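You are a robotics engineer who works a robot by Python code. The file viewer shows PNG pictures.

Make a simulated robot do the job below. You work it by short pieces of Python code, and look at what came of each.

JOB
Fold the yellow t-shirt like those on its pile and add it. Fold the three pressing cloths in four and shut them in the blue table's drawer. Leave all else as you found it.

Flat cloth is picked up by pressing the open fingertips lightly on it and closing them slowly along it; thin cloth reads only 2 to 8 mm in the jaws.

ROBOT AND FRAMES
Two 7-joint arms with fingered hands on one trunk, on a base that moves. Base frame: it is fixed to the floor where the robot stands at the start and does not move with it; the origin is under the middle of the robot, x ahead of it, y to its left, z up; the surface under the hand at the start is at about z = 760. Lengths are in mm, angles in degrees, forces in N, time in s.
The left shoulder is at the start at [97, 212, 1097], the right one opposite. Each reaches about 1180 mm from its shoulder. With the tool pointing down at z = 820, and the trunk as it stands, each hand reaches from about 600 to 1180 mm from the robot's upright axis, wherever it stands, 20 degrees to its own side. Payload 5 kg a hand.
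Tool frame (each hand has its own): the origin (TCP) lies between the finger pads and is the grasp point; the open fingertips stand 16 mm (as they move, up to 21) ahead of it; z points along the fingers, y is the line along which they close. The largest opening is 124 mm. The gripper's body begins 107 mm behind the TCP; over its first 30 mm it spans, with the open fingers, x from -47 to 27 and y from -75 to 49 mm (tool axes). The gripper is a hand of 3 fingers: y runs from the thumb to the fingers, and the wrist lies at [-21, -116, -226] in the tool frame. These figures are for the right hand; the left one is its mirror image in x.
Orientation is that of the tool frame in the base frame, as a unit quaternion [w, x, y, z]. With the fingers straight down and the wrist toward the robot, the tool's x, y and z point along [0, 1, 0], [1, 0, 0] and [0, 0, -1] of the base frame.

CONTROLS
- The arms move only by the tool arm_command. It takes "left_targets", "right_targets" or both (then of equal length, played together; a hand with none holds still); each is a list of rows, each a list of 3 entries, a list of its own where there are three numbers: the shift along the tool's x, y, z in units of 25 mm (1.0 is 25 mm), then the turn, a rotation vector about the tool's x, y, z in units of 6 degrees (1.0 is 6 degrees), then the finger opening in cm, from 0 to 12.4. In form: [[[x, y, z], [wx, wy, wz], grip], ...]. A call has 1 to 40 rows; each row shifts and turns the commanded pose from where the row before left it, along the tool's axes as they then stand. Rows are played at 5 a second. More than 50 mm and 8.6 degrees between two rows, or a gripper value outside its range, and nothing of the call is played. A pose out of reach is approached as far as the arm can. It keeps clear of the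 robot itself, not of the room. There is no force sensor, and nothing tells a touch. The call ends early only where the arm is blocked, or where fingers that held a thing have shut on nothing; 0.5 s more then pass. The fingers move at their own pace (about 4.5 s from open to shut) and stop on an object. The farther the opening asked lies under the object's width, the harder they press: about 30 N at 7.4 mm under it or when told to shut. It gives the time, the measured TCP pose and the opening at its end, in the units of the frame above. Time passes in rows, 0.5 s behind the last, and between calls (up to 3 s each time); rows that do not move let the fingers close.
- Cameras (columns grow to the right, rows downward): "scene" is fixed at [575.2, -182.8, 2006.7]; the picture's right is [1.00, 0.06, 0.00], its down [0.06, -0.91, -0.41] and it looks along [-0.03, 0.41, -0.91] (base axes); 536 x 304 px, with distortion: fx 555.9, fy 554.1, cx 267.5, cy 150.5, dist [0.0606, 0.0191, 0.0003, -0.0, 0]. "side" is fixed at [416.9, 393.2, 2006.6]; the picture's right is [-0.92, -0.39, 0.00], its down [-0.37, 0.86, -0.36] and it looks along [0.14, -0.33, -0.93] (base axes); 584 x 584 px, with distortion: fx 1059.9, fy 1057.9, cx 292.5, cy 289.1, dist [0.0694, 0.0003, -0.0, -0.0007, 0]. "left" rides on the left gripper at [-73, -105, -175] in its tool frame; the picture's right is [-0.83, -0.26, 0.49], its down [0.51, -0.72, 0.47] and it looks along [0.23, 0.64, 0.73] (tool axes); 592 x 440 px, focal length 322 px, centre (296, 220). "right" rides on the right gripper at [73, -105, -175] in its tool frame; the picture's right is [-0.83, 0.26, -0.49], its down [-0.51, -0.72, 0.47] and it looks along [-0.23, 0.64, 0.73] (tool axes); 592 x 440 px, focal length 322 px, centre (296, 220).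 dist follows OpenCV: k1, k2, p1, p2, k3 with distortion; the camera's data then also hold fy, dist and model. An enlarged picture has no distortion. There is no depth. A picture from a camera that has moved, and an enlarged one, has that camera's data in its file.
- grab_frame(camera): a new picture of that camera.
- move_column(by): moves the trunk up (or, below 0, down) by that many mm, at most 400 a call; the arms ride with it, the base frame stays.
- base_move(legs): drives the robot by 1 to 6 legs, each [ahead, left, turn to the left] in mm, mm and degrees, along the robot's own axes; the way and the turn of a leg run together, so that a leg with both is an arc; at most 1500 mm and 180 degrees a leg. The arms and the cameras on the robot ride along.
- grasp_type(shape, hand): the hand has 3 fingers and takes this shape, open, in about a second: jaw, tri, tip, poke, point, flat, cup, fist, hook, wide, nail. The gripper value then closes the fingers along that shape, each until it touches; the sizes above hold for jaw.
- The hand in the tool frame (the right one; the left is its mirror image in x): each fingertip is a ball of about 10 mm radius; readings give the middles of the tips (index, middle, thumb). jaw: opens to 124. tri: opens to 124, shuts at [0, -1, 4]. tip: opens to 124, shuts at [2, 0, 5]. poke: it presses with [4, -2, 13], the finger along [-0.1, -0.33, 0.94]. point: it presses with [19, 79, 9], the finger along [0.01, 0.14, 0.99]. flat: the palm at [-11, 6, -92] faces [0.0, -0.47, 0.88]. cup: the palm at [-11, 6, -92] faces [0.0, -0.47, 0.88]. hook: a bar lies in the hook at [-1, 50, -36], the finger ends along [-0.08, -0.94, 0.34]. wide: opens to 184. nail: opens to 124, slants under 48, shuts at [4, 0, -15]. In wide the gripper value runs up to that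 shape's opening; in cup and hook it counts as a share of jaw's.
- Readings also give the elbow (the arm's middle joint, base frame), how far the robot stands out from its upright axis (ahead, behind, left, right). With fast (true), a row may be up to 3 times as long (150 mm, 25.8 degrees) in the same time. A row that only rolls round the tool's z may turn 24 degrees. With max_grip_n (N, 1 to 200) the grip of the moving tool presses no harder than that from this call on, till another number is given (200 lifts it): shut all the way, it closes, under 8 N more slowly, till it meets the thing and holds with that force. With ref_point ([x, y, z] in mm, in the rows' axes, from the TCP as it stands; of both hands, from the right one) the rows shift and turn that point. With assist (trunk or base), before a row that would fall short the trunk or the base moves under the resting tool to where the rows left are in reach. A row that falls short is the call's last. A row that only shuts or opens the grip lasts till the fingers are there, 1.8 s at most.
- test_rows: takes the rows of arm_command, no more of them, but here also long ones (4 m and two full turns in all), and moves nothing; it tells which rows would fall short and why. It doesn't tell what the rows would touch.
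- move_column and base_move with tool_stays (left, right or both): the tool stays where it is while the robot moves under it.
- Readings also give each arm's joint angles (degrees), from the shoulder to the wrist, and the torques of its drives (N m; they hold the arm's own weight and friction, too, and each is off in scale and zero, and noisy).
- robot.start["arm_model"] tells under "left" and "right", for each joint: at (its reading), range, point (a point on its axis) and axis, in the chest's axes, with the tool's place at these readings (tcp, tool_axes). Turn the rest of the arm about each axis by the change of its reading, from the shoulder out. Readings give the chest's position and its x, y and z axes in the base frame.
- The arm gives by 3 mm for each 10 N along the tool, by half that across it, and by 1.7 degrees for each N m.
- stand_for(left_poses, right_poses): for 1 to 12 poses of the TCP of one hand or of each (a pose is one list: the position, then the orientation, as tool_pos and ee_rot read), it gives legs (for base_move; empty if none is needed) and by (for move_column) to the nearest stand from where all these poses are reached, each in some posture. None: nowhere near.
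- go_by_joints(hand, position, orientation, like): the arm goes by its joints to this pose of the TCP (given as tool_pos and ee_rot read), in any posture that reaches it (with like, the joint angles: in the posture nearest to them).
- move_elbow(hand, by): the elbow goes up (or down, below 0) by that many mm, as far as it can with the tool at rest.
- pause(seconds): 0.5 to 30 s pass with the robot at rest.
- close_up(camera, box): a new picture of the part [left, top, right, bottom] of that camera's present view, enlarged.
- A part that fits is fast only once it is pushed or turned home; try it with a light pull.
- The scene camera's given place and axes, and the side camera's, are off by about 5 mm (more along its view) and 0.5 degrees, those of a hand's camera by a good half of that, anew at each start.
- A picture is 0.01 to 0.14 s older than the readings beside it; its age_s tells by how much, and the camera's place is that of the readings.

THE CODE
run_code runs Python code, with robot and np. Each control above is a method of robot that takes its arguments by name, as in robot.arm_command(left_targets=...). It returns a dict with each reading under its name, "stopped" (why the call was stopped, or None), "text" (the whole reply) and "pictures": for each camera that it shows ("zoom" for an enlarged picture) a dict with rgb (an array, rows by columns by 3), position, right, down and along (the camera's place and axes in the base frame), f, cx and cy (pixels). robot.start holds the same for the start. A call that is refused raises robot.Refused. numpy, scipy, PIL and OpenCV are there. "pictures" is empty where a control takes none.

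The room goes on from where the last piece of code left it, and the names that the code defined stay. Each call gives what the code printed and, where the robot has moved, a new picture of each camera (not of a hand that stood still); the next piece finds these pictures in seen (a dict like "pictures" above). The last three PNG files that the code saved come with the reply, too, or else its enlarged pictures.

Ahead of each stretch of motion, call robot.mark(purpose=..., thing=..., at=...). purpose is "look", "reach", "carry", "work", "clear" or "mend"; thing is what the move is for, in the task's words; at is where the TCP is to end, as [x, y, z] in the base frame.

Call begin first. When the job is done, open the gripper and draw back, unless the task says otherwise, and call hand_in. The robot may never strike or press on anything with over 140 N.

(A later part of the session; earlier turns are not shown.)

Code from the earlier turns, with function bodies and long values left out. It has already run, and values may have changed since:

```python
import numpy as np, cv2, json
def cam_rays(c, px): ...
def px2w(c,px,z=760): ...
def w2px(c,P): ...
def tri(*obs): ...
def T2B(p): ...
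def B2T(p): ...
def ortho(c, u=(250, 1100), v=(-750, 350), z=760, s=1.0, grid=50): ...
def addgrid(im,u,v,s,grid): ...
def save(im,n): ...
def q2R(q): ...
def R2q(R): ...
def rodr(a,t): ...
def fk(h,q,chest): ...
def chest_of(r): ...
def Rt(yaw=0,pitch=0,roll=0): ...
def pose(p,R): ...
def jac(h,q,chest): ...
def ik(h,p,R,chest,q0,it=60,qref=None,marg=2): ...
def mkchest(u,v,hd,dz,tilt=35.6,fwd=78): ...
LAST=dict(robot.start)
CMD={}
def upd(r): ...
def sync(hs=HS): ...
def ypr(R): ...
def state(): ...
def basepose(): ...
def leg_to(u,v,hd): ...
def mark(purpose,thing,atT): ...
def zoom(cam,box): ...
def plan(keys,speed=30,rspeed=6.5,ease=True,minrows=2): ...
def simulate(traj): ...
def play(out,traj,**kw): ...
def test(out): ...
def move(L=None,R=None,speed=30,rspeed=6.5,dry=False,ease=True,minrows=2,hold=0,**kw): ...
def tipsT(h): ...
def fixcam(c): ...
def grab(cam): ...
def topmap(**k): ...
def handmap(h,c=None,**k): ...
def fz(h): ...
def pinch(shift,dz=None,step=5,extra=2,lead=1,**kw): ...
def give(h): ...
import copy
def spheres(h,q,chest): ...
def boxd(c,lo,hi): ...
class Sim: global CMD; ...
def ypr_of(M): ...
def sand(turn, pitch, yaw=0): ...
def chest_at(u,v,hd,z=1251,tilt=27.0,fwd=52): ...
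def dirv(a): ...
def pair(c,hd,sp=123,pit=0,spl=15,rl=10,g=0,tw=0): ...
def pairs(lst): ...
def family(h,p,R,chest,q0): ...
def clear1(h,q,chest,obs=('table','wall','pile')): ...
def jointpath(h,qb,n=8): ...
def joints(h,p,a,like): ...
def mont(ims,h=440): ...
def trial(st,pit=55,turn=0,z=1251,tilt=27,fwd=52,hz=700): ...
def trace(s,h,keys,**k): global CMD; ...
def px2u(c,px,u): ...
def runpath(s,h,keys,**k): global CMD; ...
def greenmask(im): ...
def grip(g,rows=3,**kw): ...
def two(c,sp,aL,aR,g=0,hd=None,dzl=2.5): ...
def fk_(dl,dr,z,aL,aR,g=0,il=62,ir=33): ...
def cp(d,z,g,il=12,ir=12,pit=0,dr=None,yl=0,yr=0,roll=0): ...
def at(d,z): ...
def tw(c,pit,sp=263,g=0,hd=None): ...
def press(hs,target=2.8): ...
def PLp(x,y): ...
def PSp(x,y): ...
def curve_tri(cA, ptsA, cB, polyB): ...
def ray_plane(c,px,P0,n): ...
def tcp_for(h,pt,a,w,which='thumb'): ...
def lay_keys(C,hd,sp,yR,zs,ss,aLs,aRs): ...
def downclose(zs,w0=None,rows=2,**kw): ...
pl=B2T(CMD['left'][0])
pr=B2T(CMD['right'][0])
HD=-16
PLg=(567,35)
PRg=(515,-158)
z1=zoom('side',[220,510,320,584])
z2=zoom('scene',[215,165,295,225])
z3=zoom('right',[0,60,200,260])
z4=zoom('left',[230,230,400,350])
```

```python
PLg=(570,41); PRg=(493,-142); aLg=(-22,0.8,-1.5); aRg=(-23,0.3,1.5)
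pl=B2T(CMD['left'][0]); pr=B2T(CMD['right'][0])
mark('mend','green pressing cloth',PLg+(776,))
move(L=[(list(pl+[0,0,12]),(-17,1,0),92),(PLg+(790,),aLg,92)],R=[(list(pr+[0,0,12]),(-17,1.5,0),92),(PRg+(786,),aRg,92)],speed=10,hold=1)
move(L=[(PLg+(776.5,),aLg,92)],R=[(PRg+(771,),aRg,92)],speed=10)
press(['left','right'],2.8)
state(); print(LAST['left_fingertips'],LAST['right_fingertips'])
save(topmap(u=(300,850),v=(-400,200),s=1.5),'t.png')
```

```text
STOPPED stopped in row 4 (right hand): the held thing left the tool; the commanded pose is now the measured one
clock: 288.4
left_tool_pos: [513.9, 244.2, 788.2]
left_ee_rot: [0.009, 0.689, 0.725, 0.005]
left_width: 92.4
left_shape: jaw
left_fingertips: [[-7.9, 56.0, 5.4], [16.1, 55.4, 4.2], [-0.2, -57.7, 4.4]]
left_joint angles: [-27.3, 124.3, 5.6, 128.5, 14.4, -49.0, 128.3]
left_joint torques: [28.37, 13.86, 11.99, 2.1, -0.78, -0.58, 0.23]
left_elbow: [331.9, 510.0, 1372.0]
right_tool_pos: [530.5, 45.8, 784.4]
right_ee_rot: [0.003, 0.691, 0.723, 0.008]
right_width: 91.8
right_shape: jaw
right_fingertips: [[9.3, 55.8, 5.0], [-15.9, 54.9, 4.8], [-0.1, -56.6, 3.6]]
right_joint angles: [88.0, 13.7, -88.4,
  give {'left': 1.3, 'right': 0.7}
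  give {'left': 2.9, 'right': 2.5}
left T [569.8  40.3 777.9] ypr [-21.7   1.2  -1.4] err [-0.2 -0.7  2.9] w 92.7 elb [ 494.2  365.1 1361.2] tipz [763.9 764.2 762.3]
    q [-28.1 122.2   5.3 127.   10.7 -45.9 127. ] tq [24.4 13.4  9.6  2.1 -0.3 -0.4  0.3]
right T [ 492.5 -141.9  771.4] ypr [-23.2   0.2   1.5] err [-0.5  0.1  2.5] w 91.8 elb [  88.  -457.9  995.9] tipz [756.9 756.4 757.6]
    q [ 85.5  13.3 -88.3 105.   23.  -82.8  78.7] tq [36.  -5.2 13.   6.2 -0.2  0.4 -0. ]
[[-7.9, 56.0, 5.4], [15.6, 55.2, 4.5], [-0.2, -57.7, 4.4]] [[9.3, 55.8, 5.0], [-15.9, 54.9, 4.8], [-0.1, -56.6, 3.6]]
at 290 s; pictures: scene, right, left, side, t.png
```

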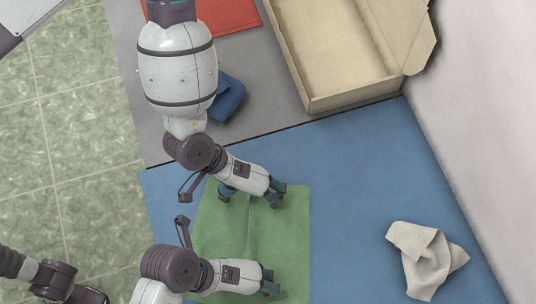

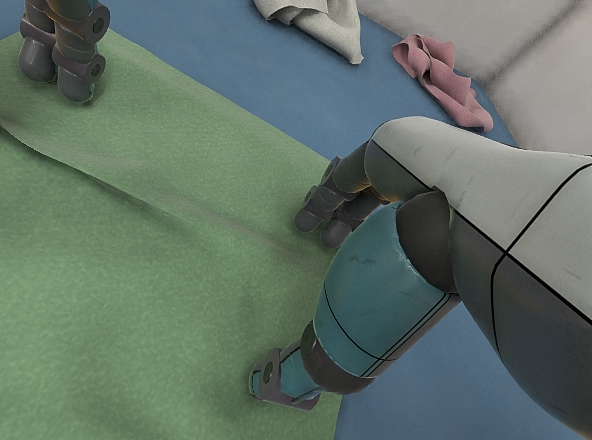

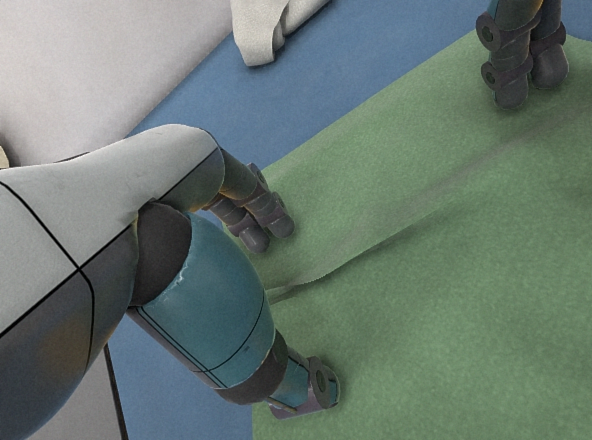

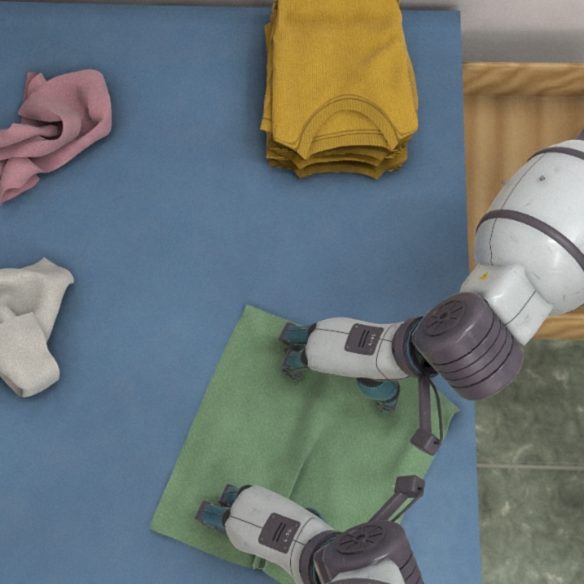

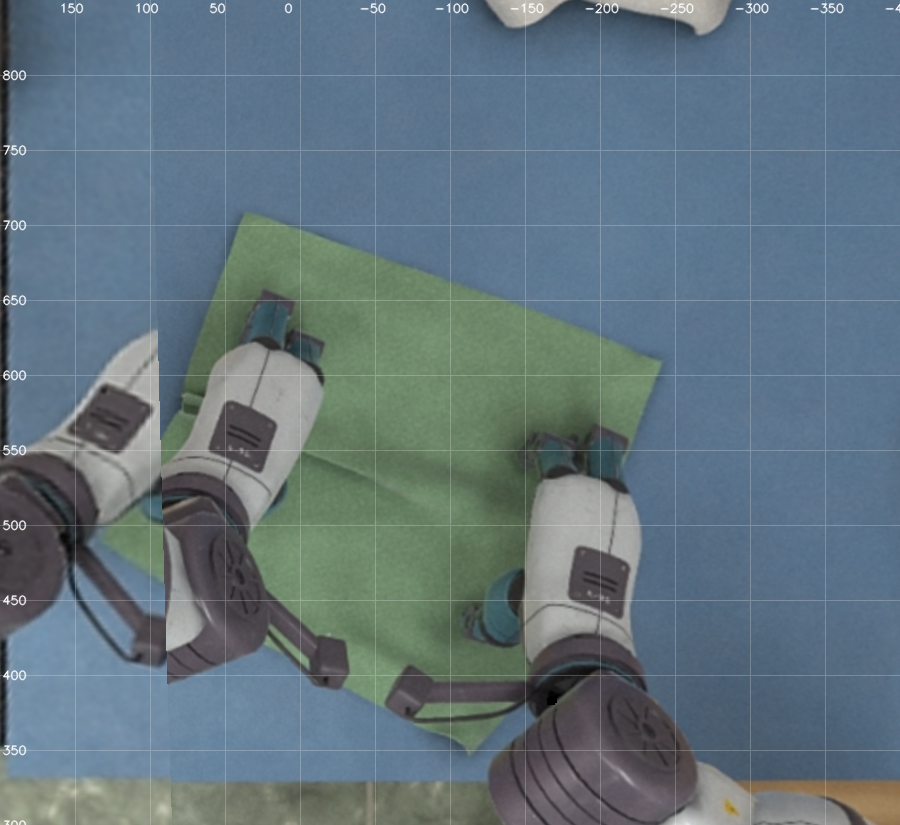

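```python
mark('work','green pressing cloth',PLg+(776,))
r=grip({'left':38,'right':38},rows=2,max_grip_n=30)
state(); print(LAST['left_fingertips'],LAST['right_fingertips'])
save(mont([fz('left'),fz('right')]),'a.png'); save(topmap(u=(300,850),v=(-400,200),s=1.5),'t.png')
```

```text
STOPPED stopped in row 2 (right hand): the held thing left the tool; the commanded pose is now the measured one
clock: 292.3
left_tool_pos: [514.8, 248.7, 776.5]
left_ee_rot: [0.014, 0.71, 0.704, -0.004]
left_width: 16.5
left_shape: jaw
left_fingertips: [[-7.6, 9.9, 2.7], [14.9, 13.1, 3.2], [-1.3, -14.7, 0.4]]
left_joint angles: [-28.0, 122.2, 5.1, 126.8, 10.7, -45.2, 126.7]
left_joint torques: [26.47, 14.32, 11.11, 2.19, -0.53, -0.34, 0.11]
left_elbow: [324.2, 522.0, 1361.2]
right_tool_pos: [511.7, 50.4, 772.4]
right_ee_rot: [-0.006, 0.716, 0.698, 0.012]
right_width: 39.3
right_shape: jaw
right_fingertips: [[8.5, 29.2, 4.2], [-14.4, 29.7, 4.2], [0.2, -30.9, 4.0]]
right_joint angles: [85.5, 13.3, -88.2,
STOPPED: stopped in row 2 (right hand): the held thing left the tool; the commanded pose is now the measured one
left T [570.3  40.7 776.5] ypr [-22.2   0.8  -1.5] err [0. 0. 0.] w 16.5 elb [ 494.2  365.1 1361.2] tipz [764.1 763.1 765.9]
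    q [-28.  122.2   5.1 126.8  10.7 -45.2 126.7] tq [26.5 14.3 11.1  2.2 -0.5 -0.3  0.1]
right T [ 494.1 -142.4  772.4] ypr [-23.2   0.5   1.5] err [0. 0. 0.] w 39.3 elb [  88.  -457.9  995.9] tipz [758.7 758.1 758.2]
    q [ 85.5  13.3 -88.2 105.1  22.9 -82.7  78.8] tq [34.5 -4.4 11.5  5.9  0.1  0.1 -0.1]
[[-7.6, 9.9, 2.7], [14.9, 13.1, 3.2], [-1.3, -14.7, 0.4]] [[8.5, 29.2, 4.2], [-14.4, 29.7, 4.2], [0.2, -30.9, 4.0]]
at 293 s; pictures: scene, right, left, side, a.png, t.png
```

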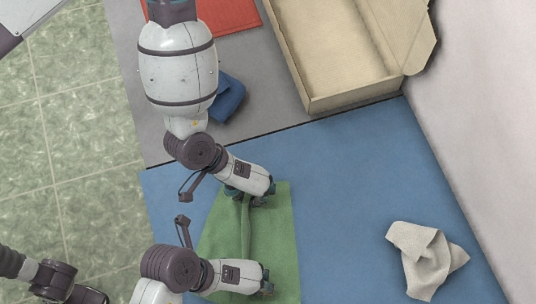

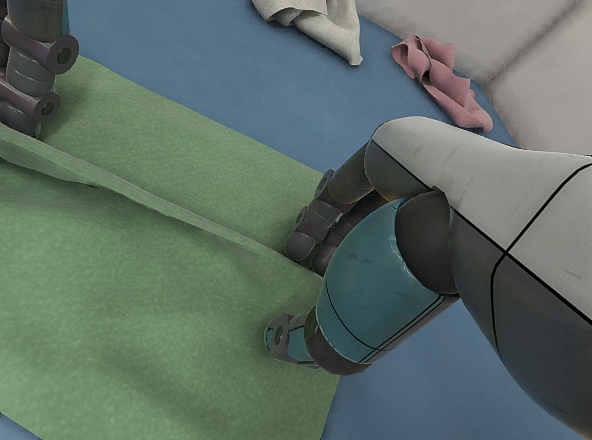

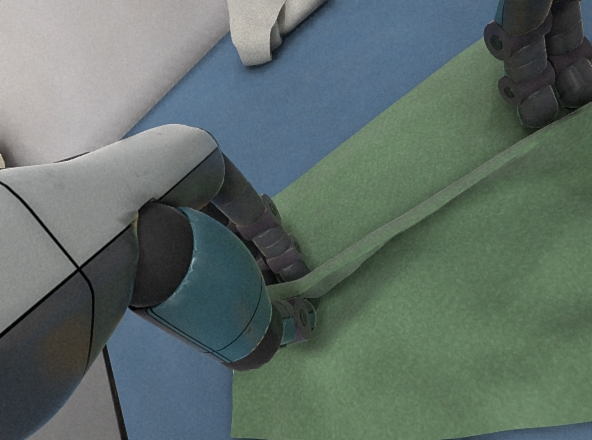

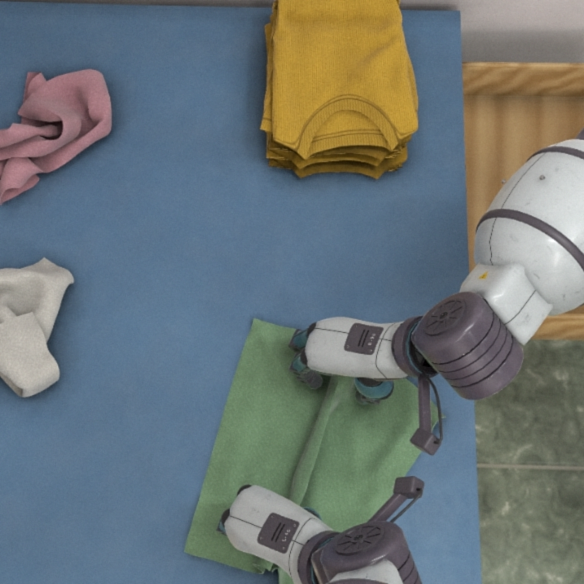

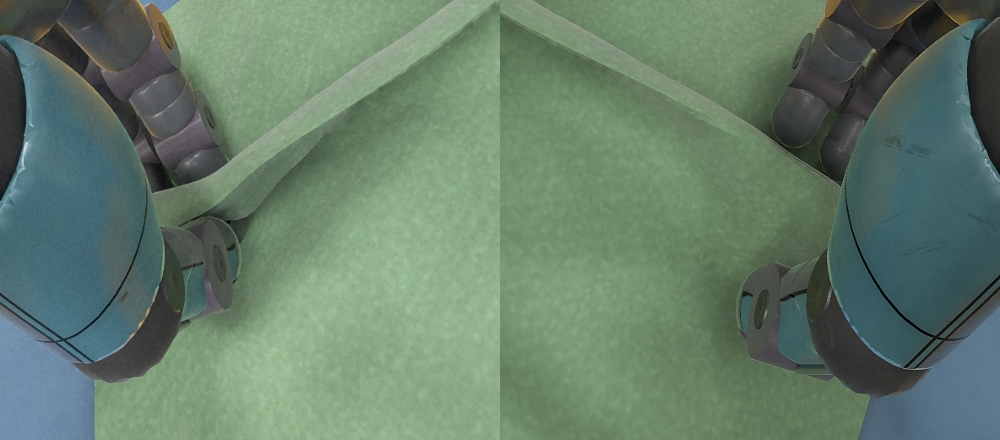

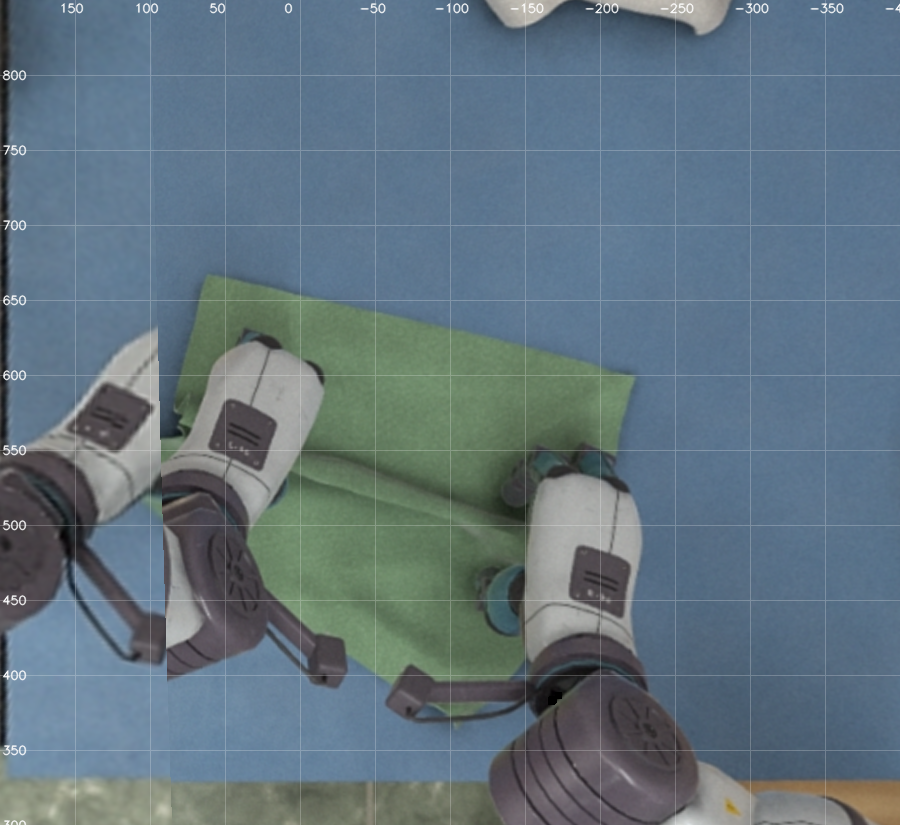

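```python
r=downclose({'left':776.0,'right':769.8},{'left':0,'right':38},rows=2,max_grip_n=22)
state(); print(LAST['left_fingertips'],LAST['right_fingertips'])
save(mont([fz('left'),fz('right')]),'a.png'); save(topmap(u=(300,850),v=(-400,200),s=1.5),'t.png')
```

```text
left T [569.3  40.9 778.2] ypr [-22.2   0.9  -1.4] err [-1.   0.2  2.2] w 0.0 elb [ 494.   365.2 1362. ] tipz [762.9 763.9 765. ]
    q [-27.8 122.3   5.  126.9  10.9 -45.2 126.6] tq [24.5 14.2 10.6  2.1 -0.4 -0.4  0.1]
right T [ 492.8 -140.1  773. ] ypr [-23.2   0.4   1.7] err [-1.2  2.3  3.2] w 0.0 elb [  88.2 -457.   995.9] tipz [758.  757.2 757.1]
    q [ 85.4  13.2 -88.2 105.1  22.9 -82.7  78.8] tq [33.6 -1.2 10.   2.9 -0.5 -0.6 -0.2]
[[-11.5, 3.3, 5.6], [15.0, 3.9, 4.0], [0.2, -11.8, 3.0]] [[6.8, 4.3, 5.2], [-16.8, 1.5, 5.3], [-2.6, -13.1, 5.7]]
at 298 s; pictures: scene, right, left, side, a.png, t.png
```

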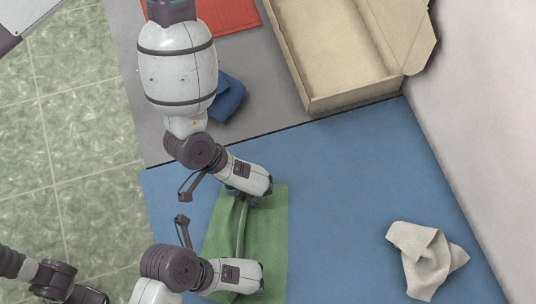

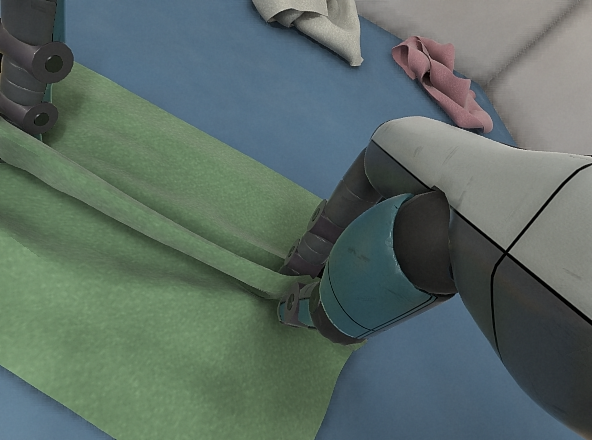

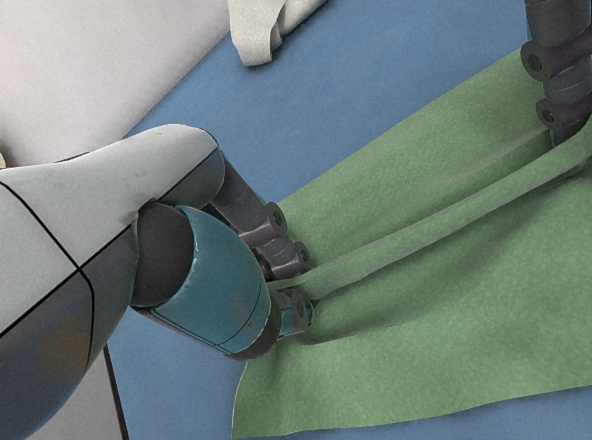

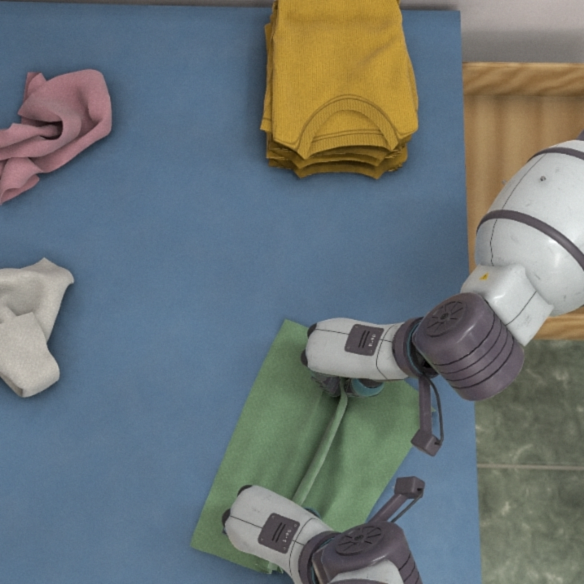

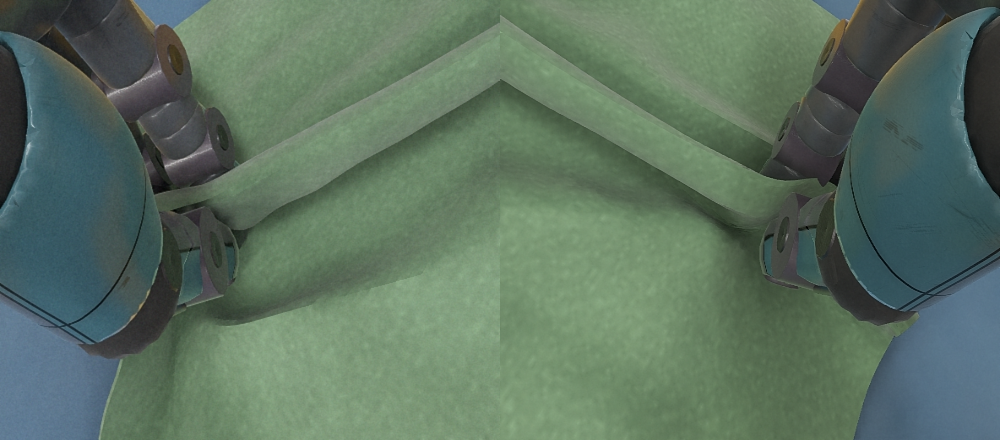

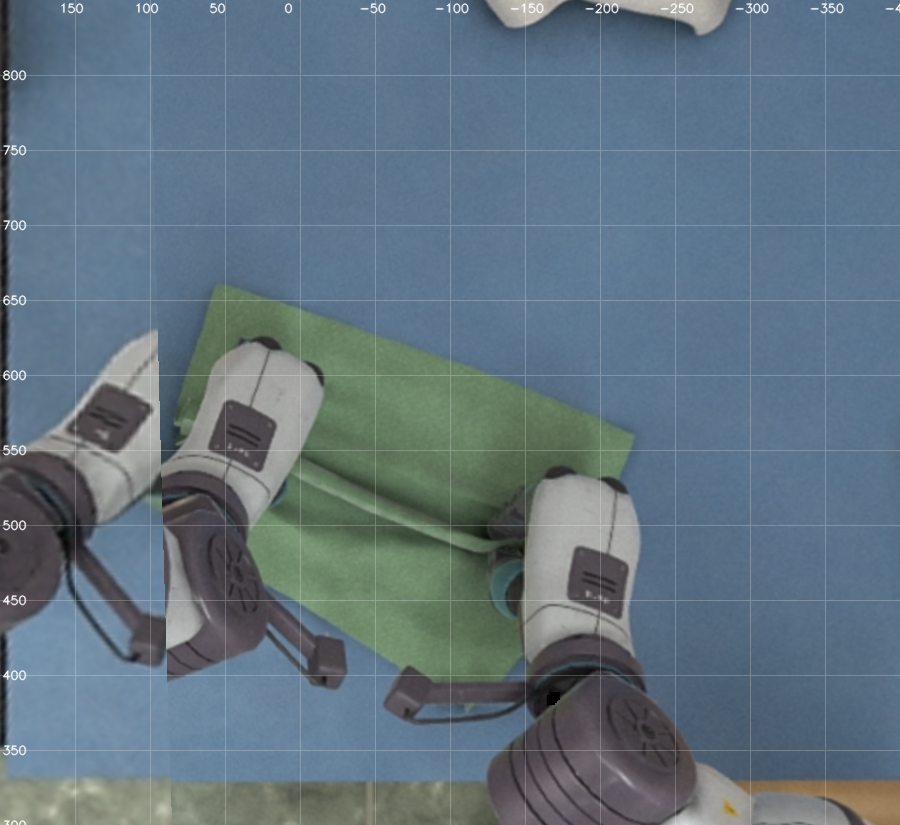

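```python
def fold_keys(c0,hd0,sp,cF,hdF,zl=781,zr=776,pit=25):
    # c0: present mid point; cF: where the grips end
    cF=np.array([cF[0],cF[1],0.]); f=dirv(hdF); c0=np.array([c0[0],c0[1],0.])
    rows=[(c0+[0,0,815],hd0,1),(c0*0.7+0.3*(cF+f*165)+[0,0,895],hd0*0.7+0.3*hdF,2),(cF+f*150+[0,0,925],hdF,3),(cF+f*165+[0,0,905],hdF,4),(cF+f*125+[0,0,868],hdF,8),(cF+f*70+[0,0,822],hdF,15),(cF+f*28+[0,0,792],hdF,pit-3),(cF+[0,0,(zl+zr)/2],hdF,pit)]
    KL=[];KR=[]
    for c,hd,p in rows:
        l,r=two(c,sp,(0,p,-3),(0,p,3),0,hd,(zl-zr)/2); KL.append(l);KR.append(r)
    return KL,KR
pl=B2T(LAST['left_tool_pos']); pr=B2T(LAST['right_tool_pos']); print(np.linalg.norm(pl-pr))
for hdF,cF in [(-8,(600,-90)),(-15,(590,-100))]:
    KL,KR=fold_keys((pl+pr)/2,-22.8,194,cF,hdF)
    s=Sim(); s.move(L=KL,R=KR,name='fold')
    f=dirv(hdF)
    s.move(L=[(list(np.array(KL[-1][0])-f*70),KL[-1][1],30)],R=[(list(np.array(KR[-1][0])-f*70),KR[-1][1],30)],name='sweep')
    cc=np.array([cF[0],cF[1],0])+f*25
    s.move(L=[(list(cc+[0,50,850]),(hdF-60,5,0),90),(list(cc+[0,0,778]),(hdF-90,1,0),90)],R=[((520,-330,930),(0,15,10),30)],name='pinch2')
    s.move(L=[(list(cc+[0,0,930]),(hdF-90,1,0),0)],R=[((640,-480,1010),(0,25,10),30)],name='lift')
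    s.move(L=[((300,-350,930),(-90,5,0),0),((240,-540,830),(-90,5,0),0),((240,-560,790),(-90,5,0),0),((240,-440,670),(-90,20,0),0),((240,-380,670),(-90,20,0),0)],name='drawer')
```

```text
196.5116027108832
fold 21 rows | l-table:55(thumb,20), r-table:50(thumb,20), L-R:20(cam/cam,20)
     left err 0.0 lim (np.float64(4.0), 2) q [-46. 130.  16. 126.  -0. -80. 150.] elb [ 530.  282. 1304.]
     right err 0.3 lim (np.float64(21.0), 2) q [ 78.  17. -84.  99.  -2. -54.  71.] elb [  37. -462.  955.]
sweep 4 rows | l-table:55(thumb,2), r-table:50(thumb,2), L-R:20(cam/cam,2)
     left err 0.2 lim (np.float64(11.0), 4) q [-50. 131.  16. 133.  -2. -90. 152.] elb [ 534.  275. 1284.]
     right err 0.2 lim (np.float64(35.0), 4) q [ 75.  23. -84. 109.  -5. -59.  73.] elb [  -9. -480.  942.]
Traceback (most recent call last):
  File "code133", line 16, in <module>
    s.move(L=[(list(cc+[0,50,850]),(hdF-60,5,0),90),(list(cc+[0,0,778]),(hdF-90,1,0),90)],R=[((520,-330,930),(0,15,10),30)],name='pinch2')
    ~~~~~~^^^^^^^^^^^^^^^^^^^^^^^^^^^^^^^^^^^^^^^^^^^^^^^^^^^^^^^^^^^^^^^^^^^^^^^^^^^^^^^^^^^^^^^^^^^^^^^^^^^^^^^^^^^^^^^^^^^^^^^^^^^^^^^^
  File "code32", line 39, in move
    try: out,traj=plan(keys,**k)
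                  ~~~~^^^^^^^^^^
  File "code8", line 15, in plan
    d=max(d,np.linalg.norm(P[h][i+1]-P[h][i])/sp[i],np.linalg.norm(A[h][i+1]-A[h][i])/rspeed)
                           ~~~~^^^^^
IndexError: index 2 is out of bounds for axis 0 with size 2
at 298 s; pictures: none, as the robot has not moved
```

```python
for hdF,cF in [(-8,(600,-90)),(-15,(600,-100))]:
    KL,KR=fold_keys((pl+pr)/2,-22.8,194,cF,hdF)
    s=Sim(); s.move(L=KL[:3],R=KR[:3],name='lift'); s.elbow('left',-270); s.move(L=KL[3:],R=KR[3:],name='fold')
    f=dirv(hdF)
    s.move(L=[(list(np.array(KL[-1][0])-f*70),KL[-1][1],30)],R=[(list(np.array(KR[-1][0])-f*70),KR[-1][1],30)],name='sweep')
    cc=np.array([cF[0],cF[1],0])+f*25
    s.move(L=[(list(cc+[-40,60,850]),(hdF-45,5,0),90),(list(cc+[0,0,778]),(hdF-90,1,0),90)],R=[((500,-260,880),(0,15,10),30),((600,-420,980),(0,15,10),30)],name='pinch2')
    s.move(L=[(list(cc+[0,0,930]),(hdF-90,1,0),0)],R=[((700,-500,1050),(0,25,10),30)],name='lift')
    s.move(L=[((300,-350,930),(-90,5,0),0),((240,-540,830),(-90,5,0),0),((240,-560,790),(-90,5,0),0),((240,-440,670),(-90,20,0),0),((240,-380,670),(-90,20,0),0)],name='drawer')
```

```text
lift 13 rows | L-R:23(cam/cam,0)
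     left err 0.3 lim (np.float64(4.0), 2) q [-16. 143.   0. 108.  45. -27. 124.] elb [ 468.  243. 1496.]
     right err 0.3 lim (np.float64(23.0), 2) q [100.  -0. -78.  68.  47. -62.  42.] elb [ 200. -401. 1115.]
 elbow left [ 472.   437.4 1225. ] [-67.6 106.8  83.4 107.5  46.7 -63.5  77.8]
fold 10 rows | l-table:55(thumb,9), r-table:50(thumb,9), L-R:20(cam/cam,9)
     left err 0.1 lim (np.float64(2.0), 1) q [-64. 113.  43. 126.  -6. -79. 129.] elb [ 492.  400. 1213.]
     right err 0.2 lim (np.float64(21.0), 2) q [ 78.  17. -83.  99.  -2. -54.  71.] elb [  37. -462.  954.]
sweep 4 rows | l-table:55(thumb,2), r-table:50(thumb,2), L-R:20(cam/cam,2)
     left err 0.3 lim (np.float64(2.0), 1) q [-64. 115.  38. 133.  -8. -89. 133.] elb [ 499.  386. 1211.]
     right err 0.2 lim (np.float64(35.0), 4) q [ 75.  23. -84. 109.  -5. -59.  72.] elb [  -9. -479.  941.]
pinch2 17 rows | r-table:58(thumb,0), r-wall:30(elbow,13), L-R:33(cam/cam,0)
     left err 0.3 lim (np.float64(5.0), 1) q [-37. 141.  10.  97.  36.  22.  52.] elb [ 524.  211. 1377.]
     right err 0.3 lim (np.float64(32.0), 4) q [106.  33. -84.  90.  66. -39.  31.] elb [   1. -586. 1168.]
lift 7 rows | r-wall:35(elbow,0)
     left err 0.2 lim (np.float64(2.0), 2) q [-17. 145.   1. 104.  30.  28.  66.] elb [ 469.  223. 1498.]
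     right err 0.2 lim (np.float64(48.0), 2) q [108.  25. -80.  70.  79. -31.  13.] elb [  57. -559. 1182.]
drawer 32 rows | l-table:39(thumb,31), l-pile:26(hand,27)
     left err 303.8 lim (np.float64(2.0), 1) q [-64. 145.  46. 115. -24. -41. 112.] elb [ 541.  141. 1211.]
lift 13 rows | L-R:22(cam/cam,0)
     left err 0.0 lim (np.float64(2.0), 2) q [-18. 145.   1. 104.  43. -22. 122.] elb [ 472.  222. 1494.]
     right err 0.2 lim (np.float64(25.0), 2) q [100.   2. -77.  71.  43. -66.  50.] elb [ 187. -417. 1110.]
 elbow left [ 482.4  419.8 1223.6] [-67.7 109.3  83.7 104.5  49.1 -59.   70.9]
fold 10 rows | l-table:55(thumb,9), r-table:50(thumb,9), L-R:20(cam/cam,9)
     left err 0.1 lim (np.float64(2.0), 1) q [-64. 111.  44. 124. -10. -71. 126.] elb [ 484.  415. 1214.]
     right err 0.2 lim (np.float64(24.0), 2) q [ 80.  17. -86. 100.  -5. -62.  79.] elb [  43. -463.  961.]
sweep 4 rows | l-table:55(thumb,2), r-table:50(thumb,2), L-R:20(cam/cam,2)
     left err 0.3 lim (np.float64(2.0), 1) q [-64. 111.  39. 132. -14. -79. 128.] elb [ 481.  420. 1212.]
     right err 0.2 lim (np.float64(34.0), 4) q [ 77.  21. -88. 110.  -9. -68.  80.] elb [   5. -476.  947.]
pinch2 17 rows | r-table:58(thumb,0), r-wall:26(elbow,13), L-R:34(cam/cam,0)
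     left err 0.0 lim (np.float64(2.0), 2) q [-38. 145.   8.  94.  36.  28.  50.] elb [ 524.  177. 1380.]
     right err 0.0 lim (np.float64(31.0), 4) q [110.  33. -89.  90.  68. -36.  33.] elb [   3. -589. 1190.]
lift 7 rows | r-wall:33(elbow,0)
     left err 0.2 lim (np.float64(2.0), 2) q [-20. 145.   3. 101.  23.  32.  68.] elb [ 476.  215. 1488.]
     right err 0.2 lim (np.float64(49.0), 2) q [111.  26. -85.  70.  82. -28.  14.] elb [  57. -562. 1199.]
drawer 32 rows | l-table:39(thumb,31), l-pile:26(hand,27), r-wall:58(elbow,0)
     left err 304.0 lim (np.float64(2.0), 1) q [-64. 145.  46. 115. -24. -41. 112.] elb [ 541.  141. 1211.]
at 298 s; pictures: none, as the robot has not moved
```

```python
hdF,cF=-12,(600,-100); f=dirv(hdF); cc=np.array([cF[0],cF[1],0])+f*25
KL,KR=fold_keys((pl+pr)/2,-22.8,194,cF,hdF)
s=Sim(); s.move(L=KL,R=KR,name='fold')
s.move(L=[(list(np.array(KL[-1][0])-f*70),KL[-1][1],30)],R=[(list(np.array(KR[-1][0])-f*70),KR[-1][1],30)],name='sweep')
s0=copy.deepcopy(s)
print('--- right hand option')
s.move(R=[(list(cc+[-40,-50,850]),(hdF+45,5,0),90),(list(cc+[0,0,778]),(hdF+90,1,0),90)],L=[((540,60,860),(-20,10,-5),30),((640,100,920),(-30,10,-10),30)],name='pinch2')
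s.move(R=[(list(cc+[0,0,930]),(hdF+90,1,0),0)],name='lift')
for vv in (-300,-400):
    s2=copy.deepcopy(s)
    s2.move(R=[((330,-250,930),(90,5,0),0),((235,vv,830),(90,5,0),0),((235,vv+10,790),(90,5,0),0),((235,vv-110,670),(90,20,0),0),((235,vv-170,670),(90,20,0),0)],name='drawer')
print('--- left hand option')
qL=ik('left',T2B(cc+[0,0,860]),Rt(hdF-90,1,0),s0.chest,np.array([40,60,-10,110,40,-20,30.]))
print(qL[0],qL[1])
s=Sim(q={'left':qL[0],'right':s0.q['right']})
s.move(R=[((520,-300,900),(0,15,10),30),((700,-450,1000),(0,25,10),30)],name='right away')
s.move(L=[(list(cc+[0,0,778]),(hdF-90,1,0),90)],name='pinch2')
s.move(L=[(list(cc+[0,0,930]),(hdF-90,1,0),0)],name='lift')
s.move(L=[((300,-350,930),(-90,5,0),0),((235,-560,830),(-90,5,0),0),((235,-580,790),(-90,5,0),0),((235,-460,670),(-90,20,0),0),((235,-400,670),(-90,20,0),0)],name='drawer')
```

```text
fold 21 rows | l-table:55(thumb,20), r-table:50(thumb,20), L-R:20(cam/cam,20)
     left err 0.1 lim (np.float64(3.0), 2) q [-46. 128.  17. 125.  -4. -77. 147.] elb [ 527.  298. 1299.]
     right err 0.3 lim (np.float64(23.0), 2) q [ 79.  18. -85. 100.  -4. -58.  75.] elb [  38. -465.  958.]
sweep 4 rows | l-table:55(thumb,2), r-table:50(thumb,2), L-R:20(cam/cam,2)
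     left err 0.2 lim (np.float64(12.0), 4) q [-49. 128.  17. 132.  -6. -86. 148.] elb [ 529.  298. 1283.]
     right err 0.2 lim (np.float64(34.0), 4) q [ 76.  22. -86. 110.  -7. -63.  77.] elb [  -4. -480.  945.]
--- right hand option
pinch2 17 rows | L-R:30(cam/cam,0)
     left err 0.2 lim (np.float64(5.0), 4) q [ 13. 120. -27. 125. -10. -20. 138.] elb [ 388.  467. 1456.]
     right err 0.0 lim (np.float64(19.0), 2) q [ 99.  -4. -92.  55. 110. -60. -67.] elb [ 211. -368. 1092.]
lift 7 rows | 
     right err 0.3 lim (np.float64(19.0), 2) q [108.  -1. -88.  64. 113. -65. -58.] elb [ 214. -401. 1174.]
drawer 27 rows | r-table:49(hand,25), r-wall:-24(wrist,26), r-drawer:-17(thumb,25)
     right err 0.2 lim (np.float64(24.0), 2) q [  83.   44.  -86.   73.  130.  -81. -114.] elb [-133. -585. 1043.]
drawer 29 rows | r-table:49(hand,27), r-wall:-75(fore,28), r-drawer:-17(thumb,27)
     right err 0.3 lim (np.float64(23.0), 6) q [  86.   40.  -86.   55.  131.  -92. -124.] elb [ -96. -580. 1046.]
--- left hand option
[ 74.6  63.7 -54.3  99.4  96.5 -59.2 -41.6] 0.005314981184893182
right away 16 rows | r-wall:28(elbow,8)
     right err 0.3 lim (np.float64(33.0), 4) q [107.  25. -86.  74.  68. -26.  27.] elb [  61. -555. 1171.]
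pinch2 5 rows | 
     left err 0.3 lim (np.float64(45.0), 4) q [ 70.  61. -56.  95.  95. -54. -47.] elb [ 461.  392. 1068.]
lift 7 rows | 
     left err 0.2 lim (np.float64(42.0), 4) q [ 79.  65. -52. 102.  98. -64. -38.] elb [ 474.  403. 1121.]
drawer 33 rows | l-table:20(fore,30), l-bluecloth:26(elbow,32), l-drawer:-17(thumb,31), L-R:22(wrist/fore,21)
     left err 0.1 lim (np.float64(15.0), 4) q [ 57.  30. -72. 109.  12. -37.  31.] elb [370. 213. 873.]
at 298 s; pictures: none, as the robot has not moved
```

```python
mark('work','green pressing cloth',KL[2][0])
move(L=KL[:3],R=KR[:3],speed=[14,24,28]); state()
save(mont([grab('left')['rgb'],grab('right')['rgb']]),'a.png')
```

```text
left T [767.4 -36.4 925.6] ypr [-11.9   3.   -2.9] err [ 0.5 -0.1 -1.9] w 0.0 elb [ 483.7  296.  1449. ] tipz [911.  911.1 911.4]
    q [-19.  133.6  11.  105.8  50.5 -33.  106.8] tq [37.1 15.4 14.6 -4.  -0.7 -0.3  0.3]
right T [ 726.  -226.   919.7] ypr [-12.1   3.    2.8] err [-0.6  0.  -2.8] w 0.0 elb [ 191.5 -414.3 1111.1] tipz [905.1 904.1 903.2]
    q [100.1   1.5 -77.6  70.2  44.1 -63.8  47. ] tq [50.4 -4.8 16.2  5.5 -0.6  1.4  0.2]
at 303 s; pictures: scene, right, left, side, a.png
```

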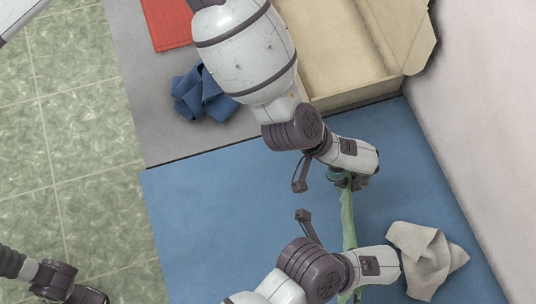

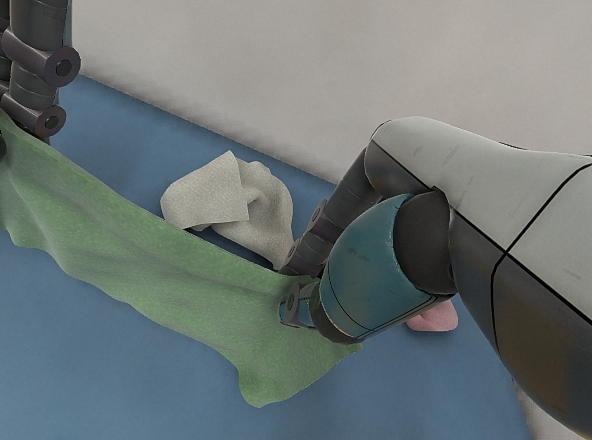

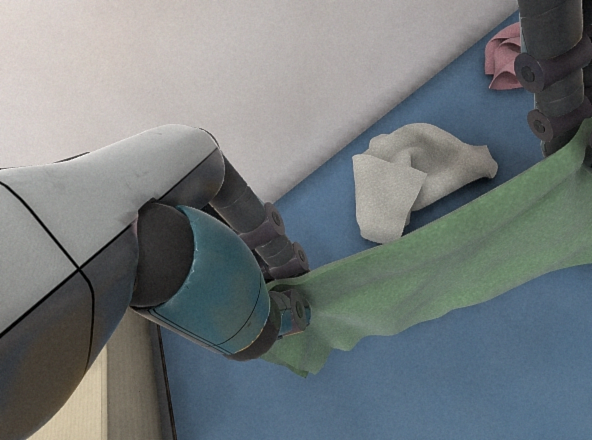

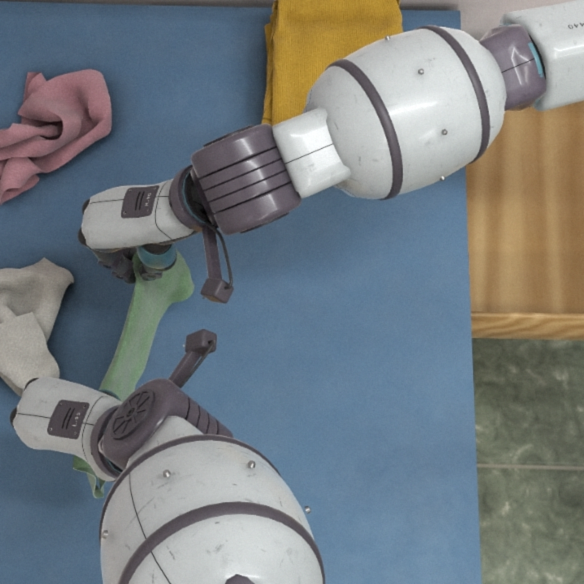

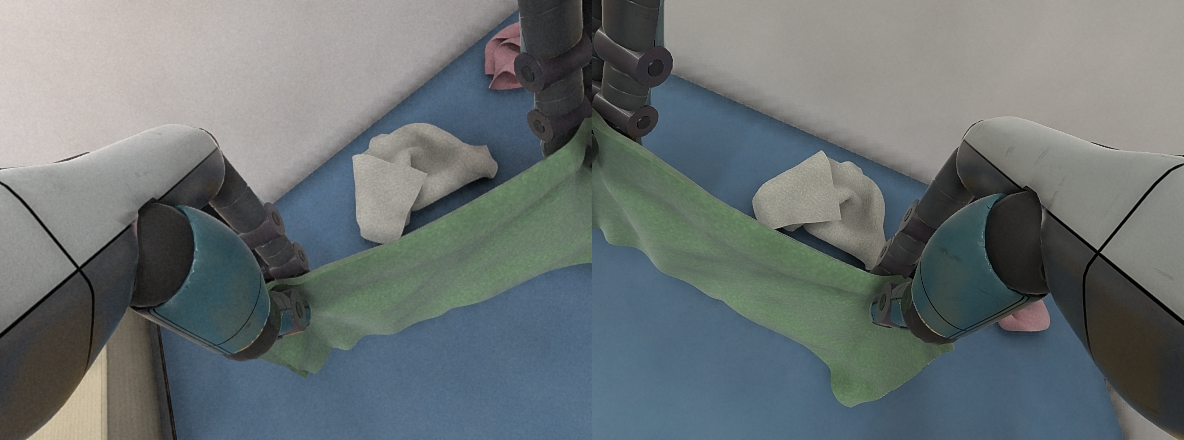

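```python
mark('work','green pressing cloth',KL[-1][0])
move(L=KL[3:],R=KR[3:],speed=18); state()
save(mont([grab('left')['rgb'],grab('right')['rgb']]),'a.png'); save(topmap(u=(400,850),v=(-400,200),s=1.5),'t.png')
```

```text
left T [620.1  -5.7 783.1] ypr [-11.8  25.1  -3.2] err [-0.  -0.6  2.1] w 0.0 elb [ 520.   335.4 1274.7] tipz [770.6 770.3 764.7]
    q [-49.2 122.6  23.6 124.8  -5.1 -76.5 140.6] tq [26.4  6.1  9.8  3.3 -0.2 -0.   0.1]
right T [ 579.  -193.6  778.3] ypr [-11.8  25.3   3. ] err [-0.8  1.3  2.3] w 0.0 elb [  36.3 -463.2  952.9] tipz [765.8 763.3 758.4]
    q [ 78.2  17.6 -83.9 100.   -4.  -58.2  74.5] tq [32.3 -2.7  9.8  6.6  0.5  0.4  0. ]
at 306 s; pictures: scene, right, left, side, a.png, t.png
```

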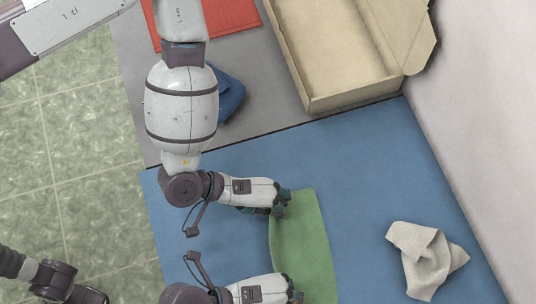

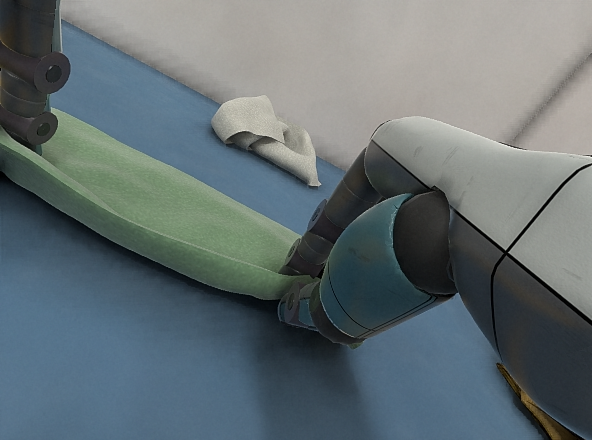

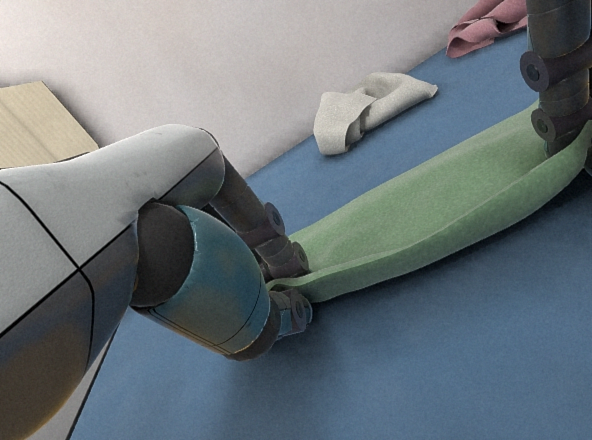

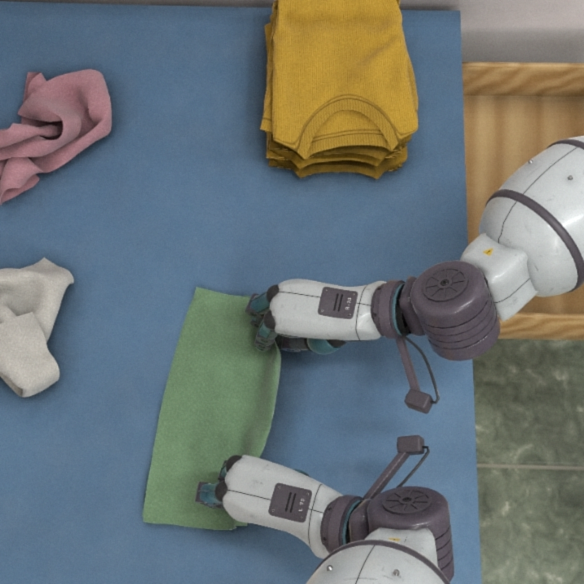

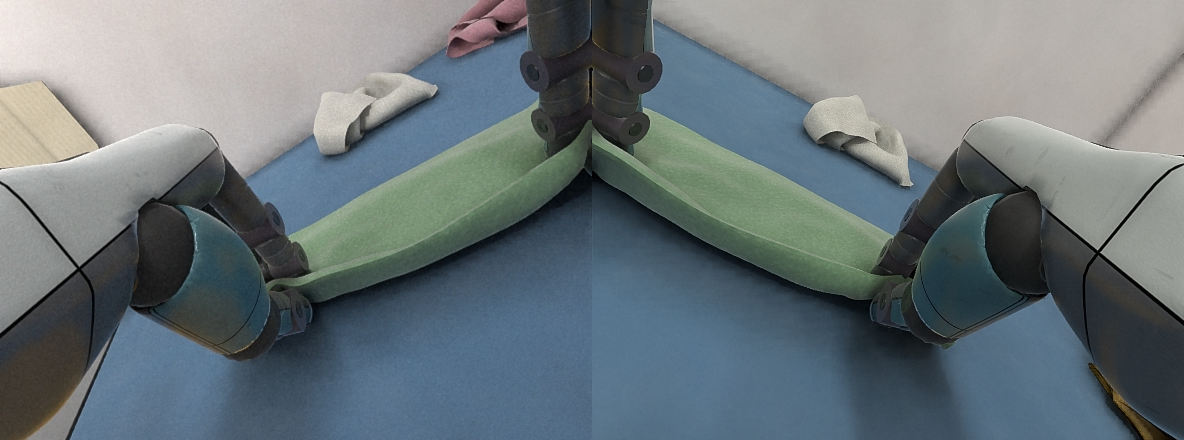

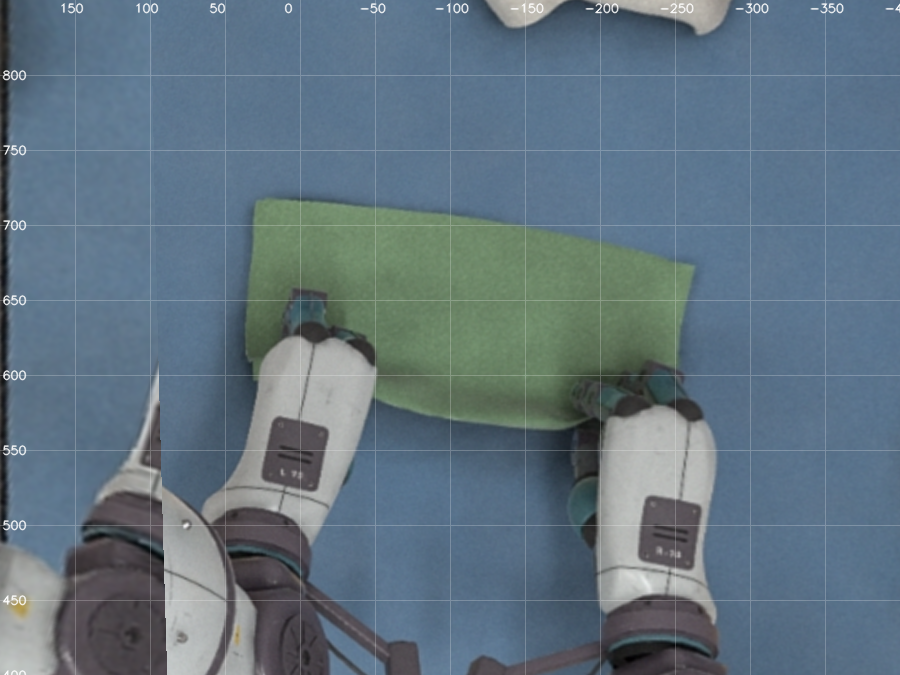

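```python
pl=B2T(CMD['left'][0]); pr=B2T(CMD['right'][0]); f=dirv(hdF)
def rel(p,z0,sg):
    p=np.array([p[0],p[1],z0])
    return [(list(p+[0,0,1]),(hdF,20,3*sg),26),(list(p-f*32+[0,0,1]),(hdF,12,2*sg),28),(list(p-f*72+[0,0,1]),(hdF,9,2*sg),30),(list(p-f*80+[0,0,50]+dirv(hdF+90)*(-sg)*20),(hdF,6,3*sg),40)]
KL=rel(pl,785.5,-1); KR=rel(pr,780.5,1)
mark('clear','green pressing cloth',KL[-1][0])
move(L=KL[:1],R=KR[:1],hold=2)
move(L=KL[1:],R=KR[1:],speed=15); state()
save(mont([grab('left')['rgb'],grab('right')['rgb']]),'a.png'); save(topmap(u=(400,850),v=(-400,200),s=1.5),'t.png')
```

```text
left T [545.6  31.1 834.6] ypr [-11.8   5.8  -3. ] err [-0.5  0.  -0.9] w 38.1 elb [ 473.2  421.  1336. ] tipz [823.4 821.3 817.5]
    q [-25.8 113.8  12.5 136.   16.9 -62.5 123.5] tq [23.7 15.6 14.3  2.4 -1.1 -0.8  0.2]
right T [ 495.9 -196.8  827.2] ypr [-12.   6.   3.] err [-1.5  1.  -3.3] w 38.4 elb [  36.5 -508.5 1010.9] tipz [816.2 814.6 809.7]
    q [ 86.   22.  -82.3 110.9  24.7 -72.7  65.4] tq [40.  -3.3 15.8  6.8 -1.   1.   0.1]
at 310 s; pictures: scene, right, left, side, a.png, t.png
```

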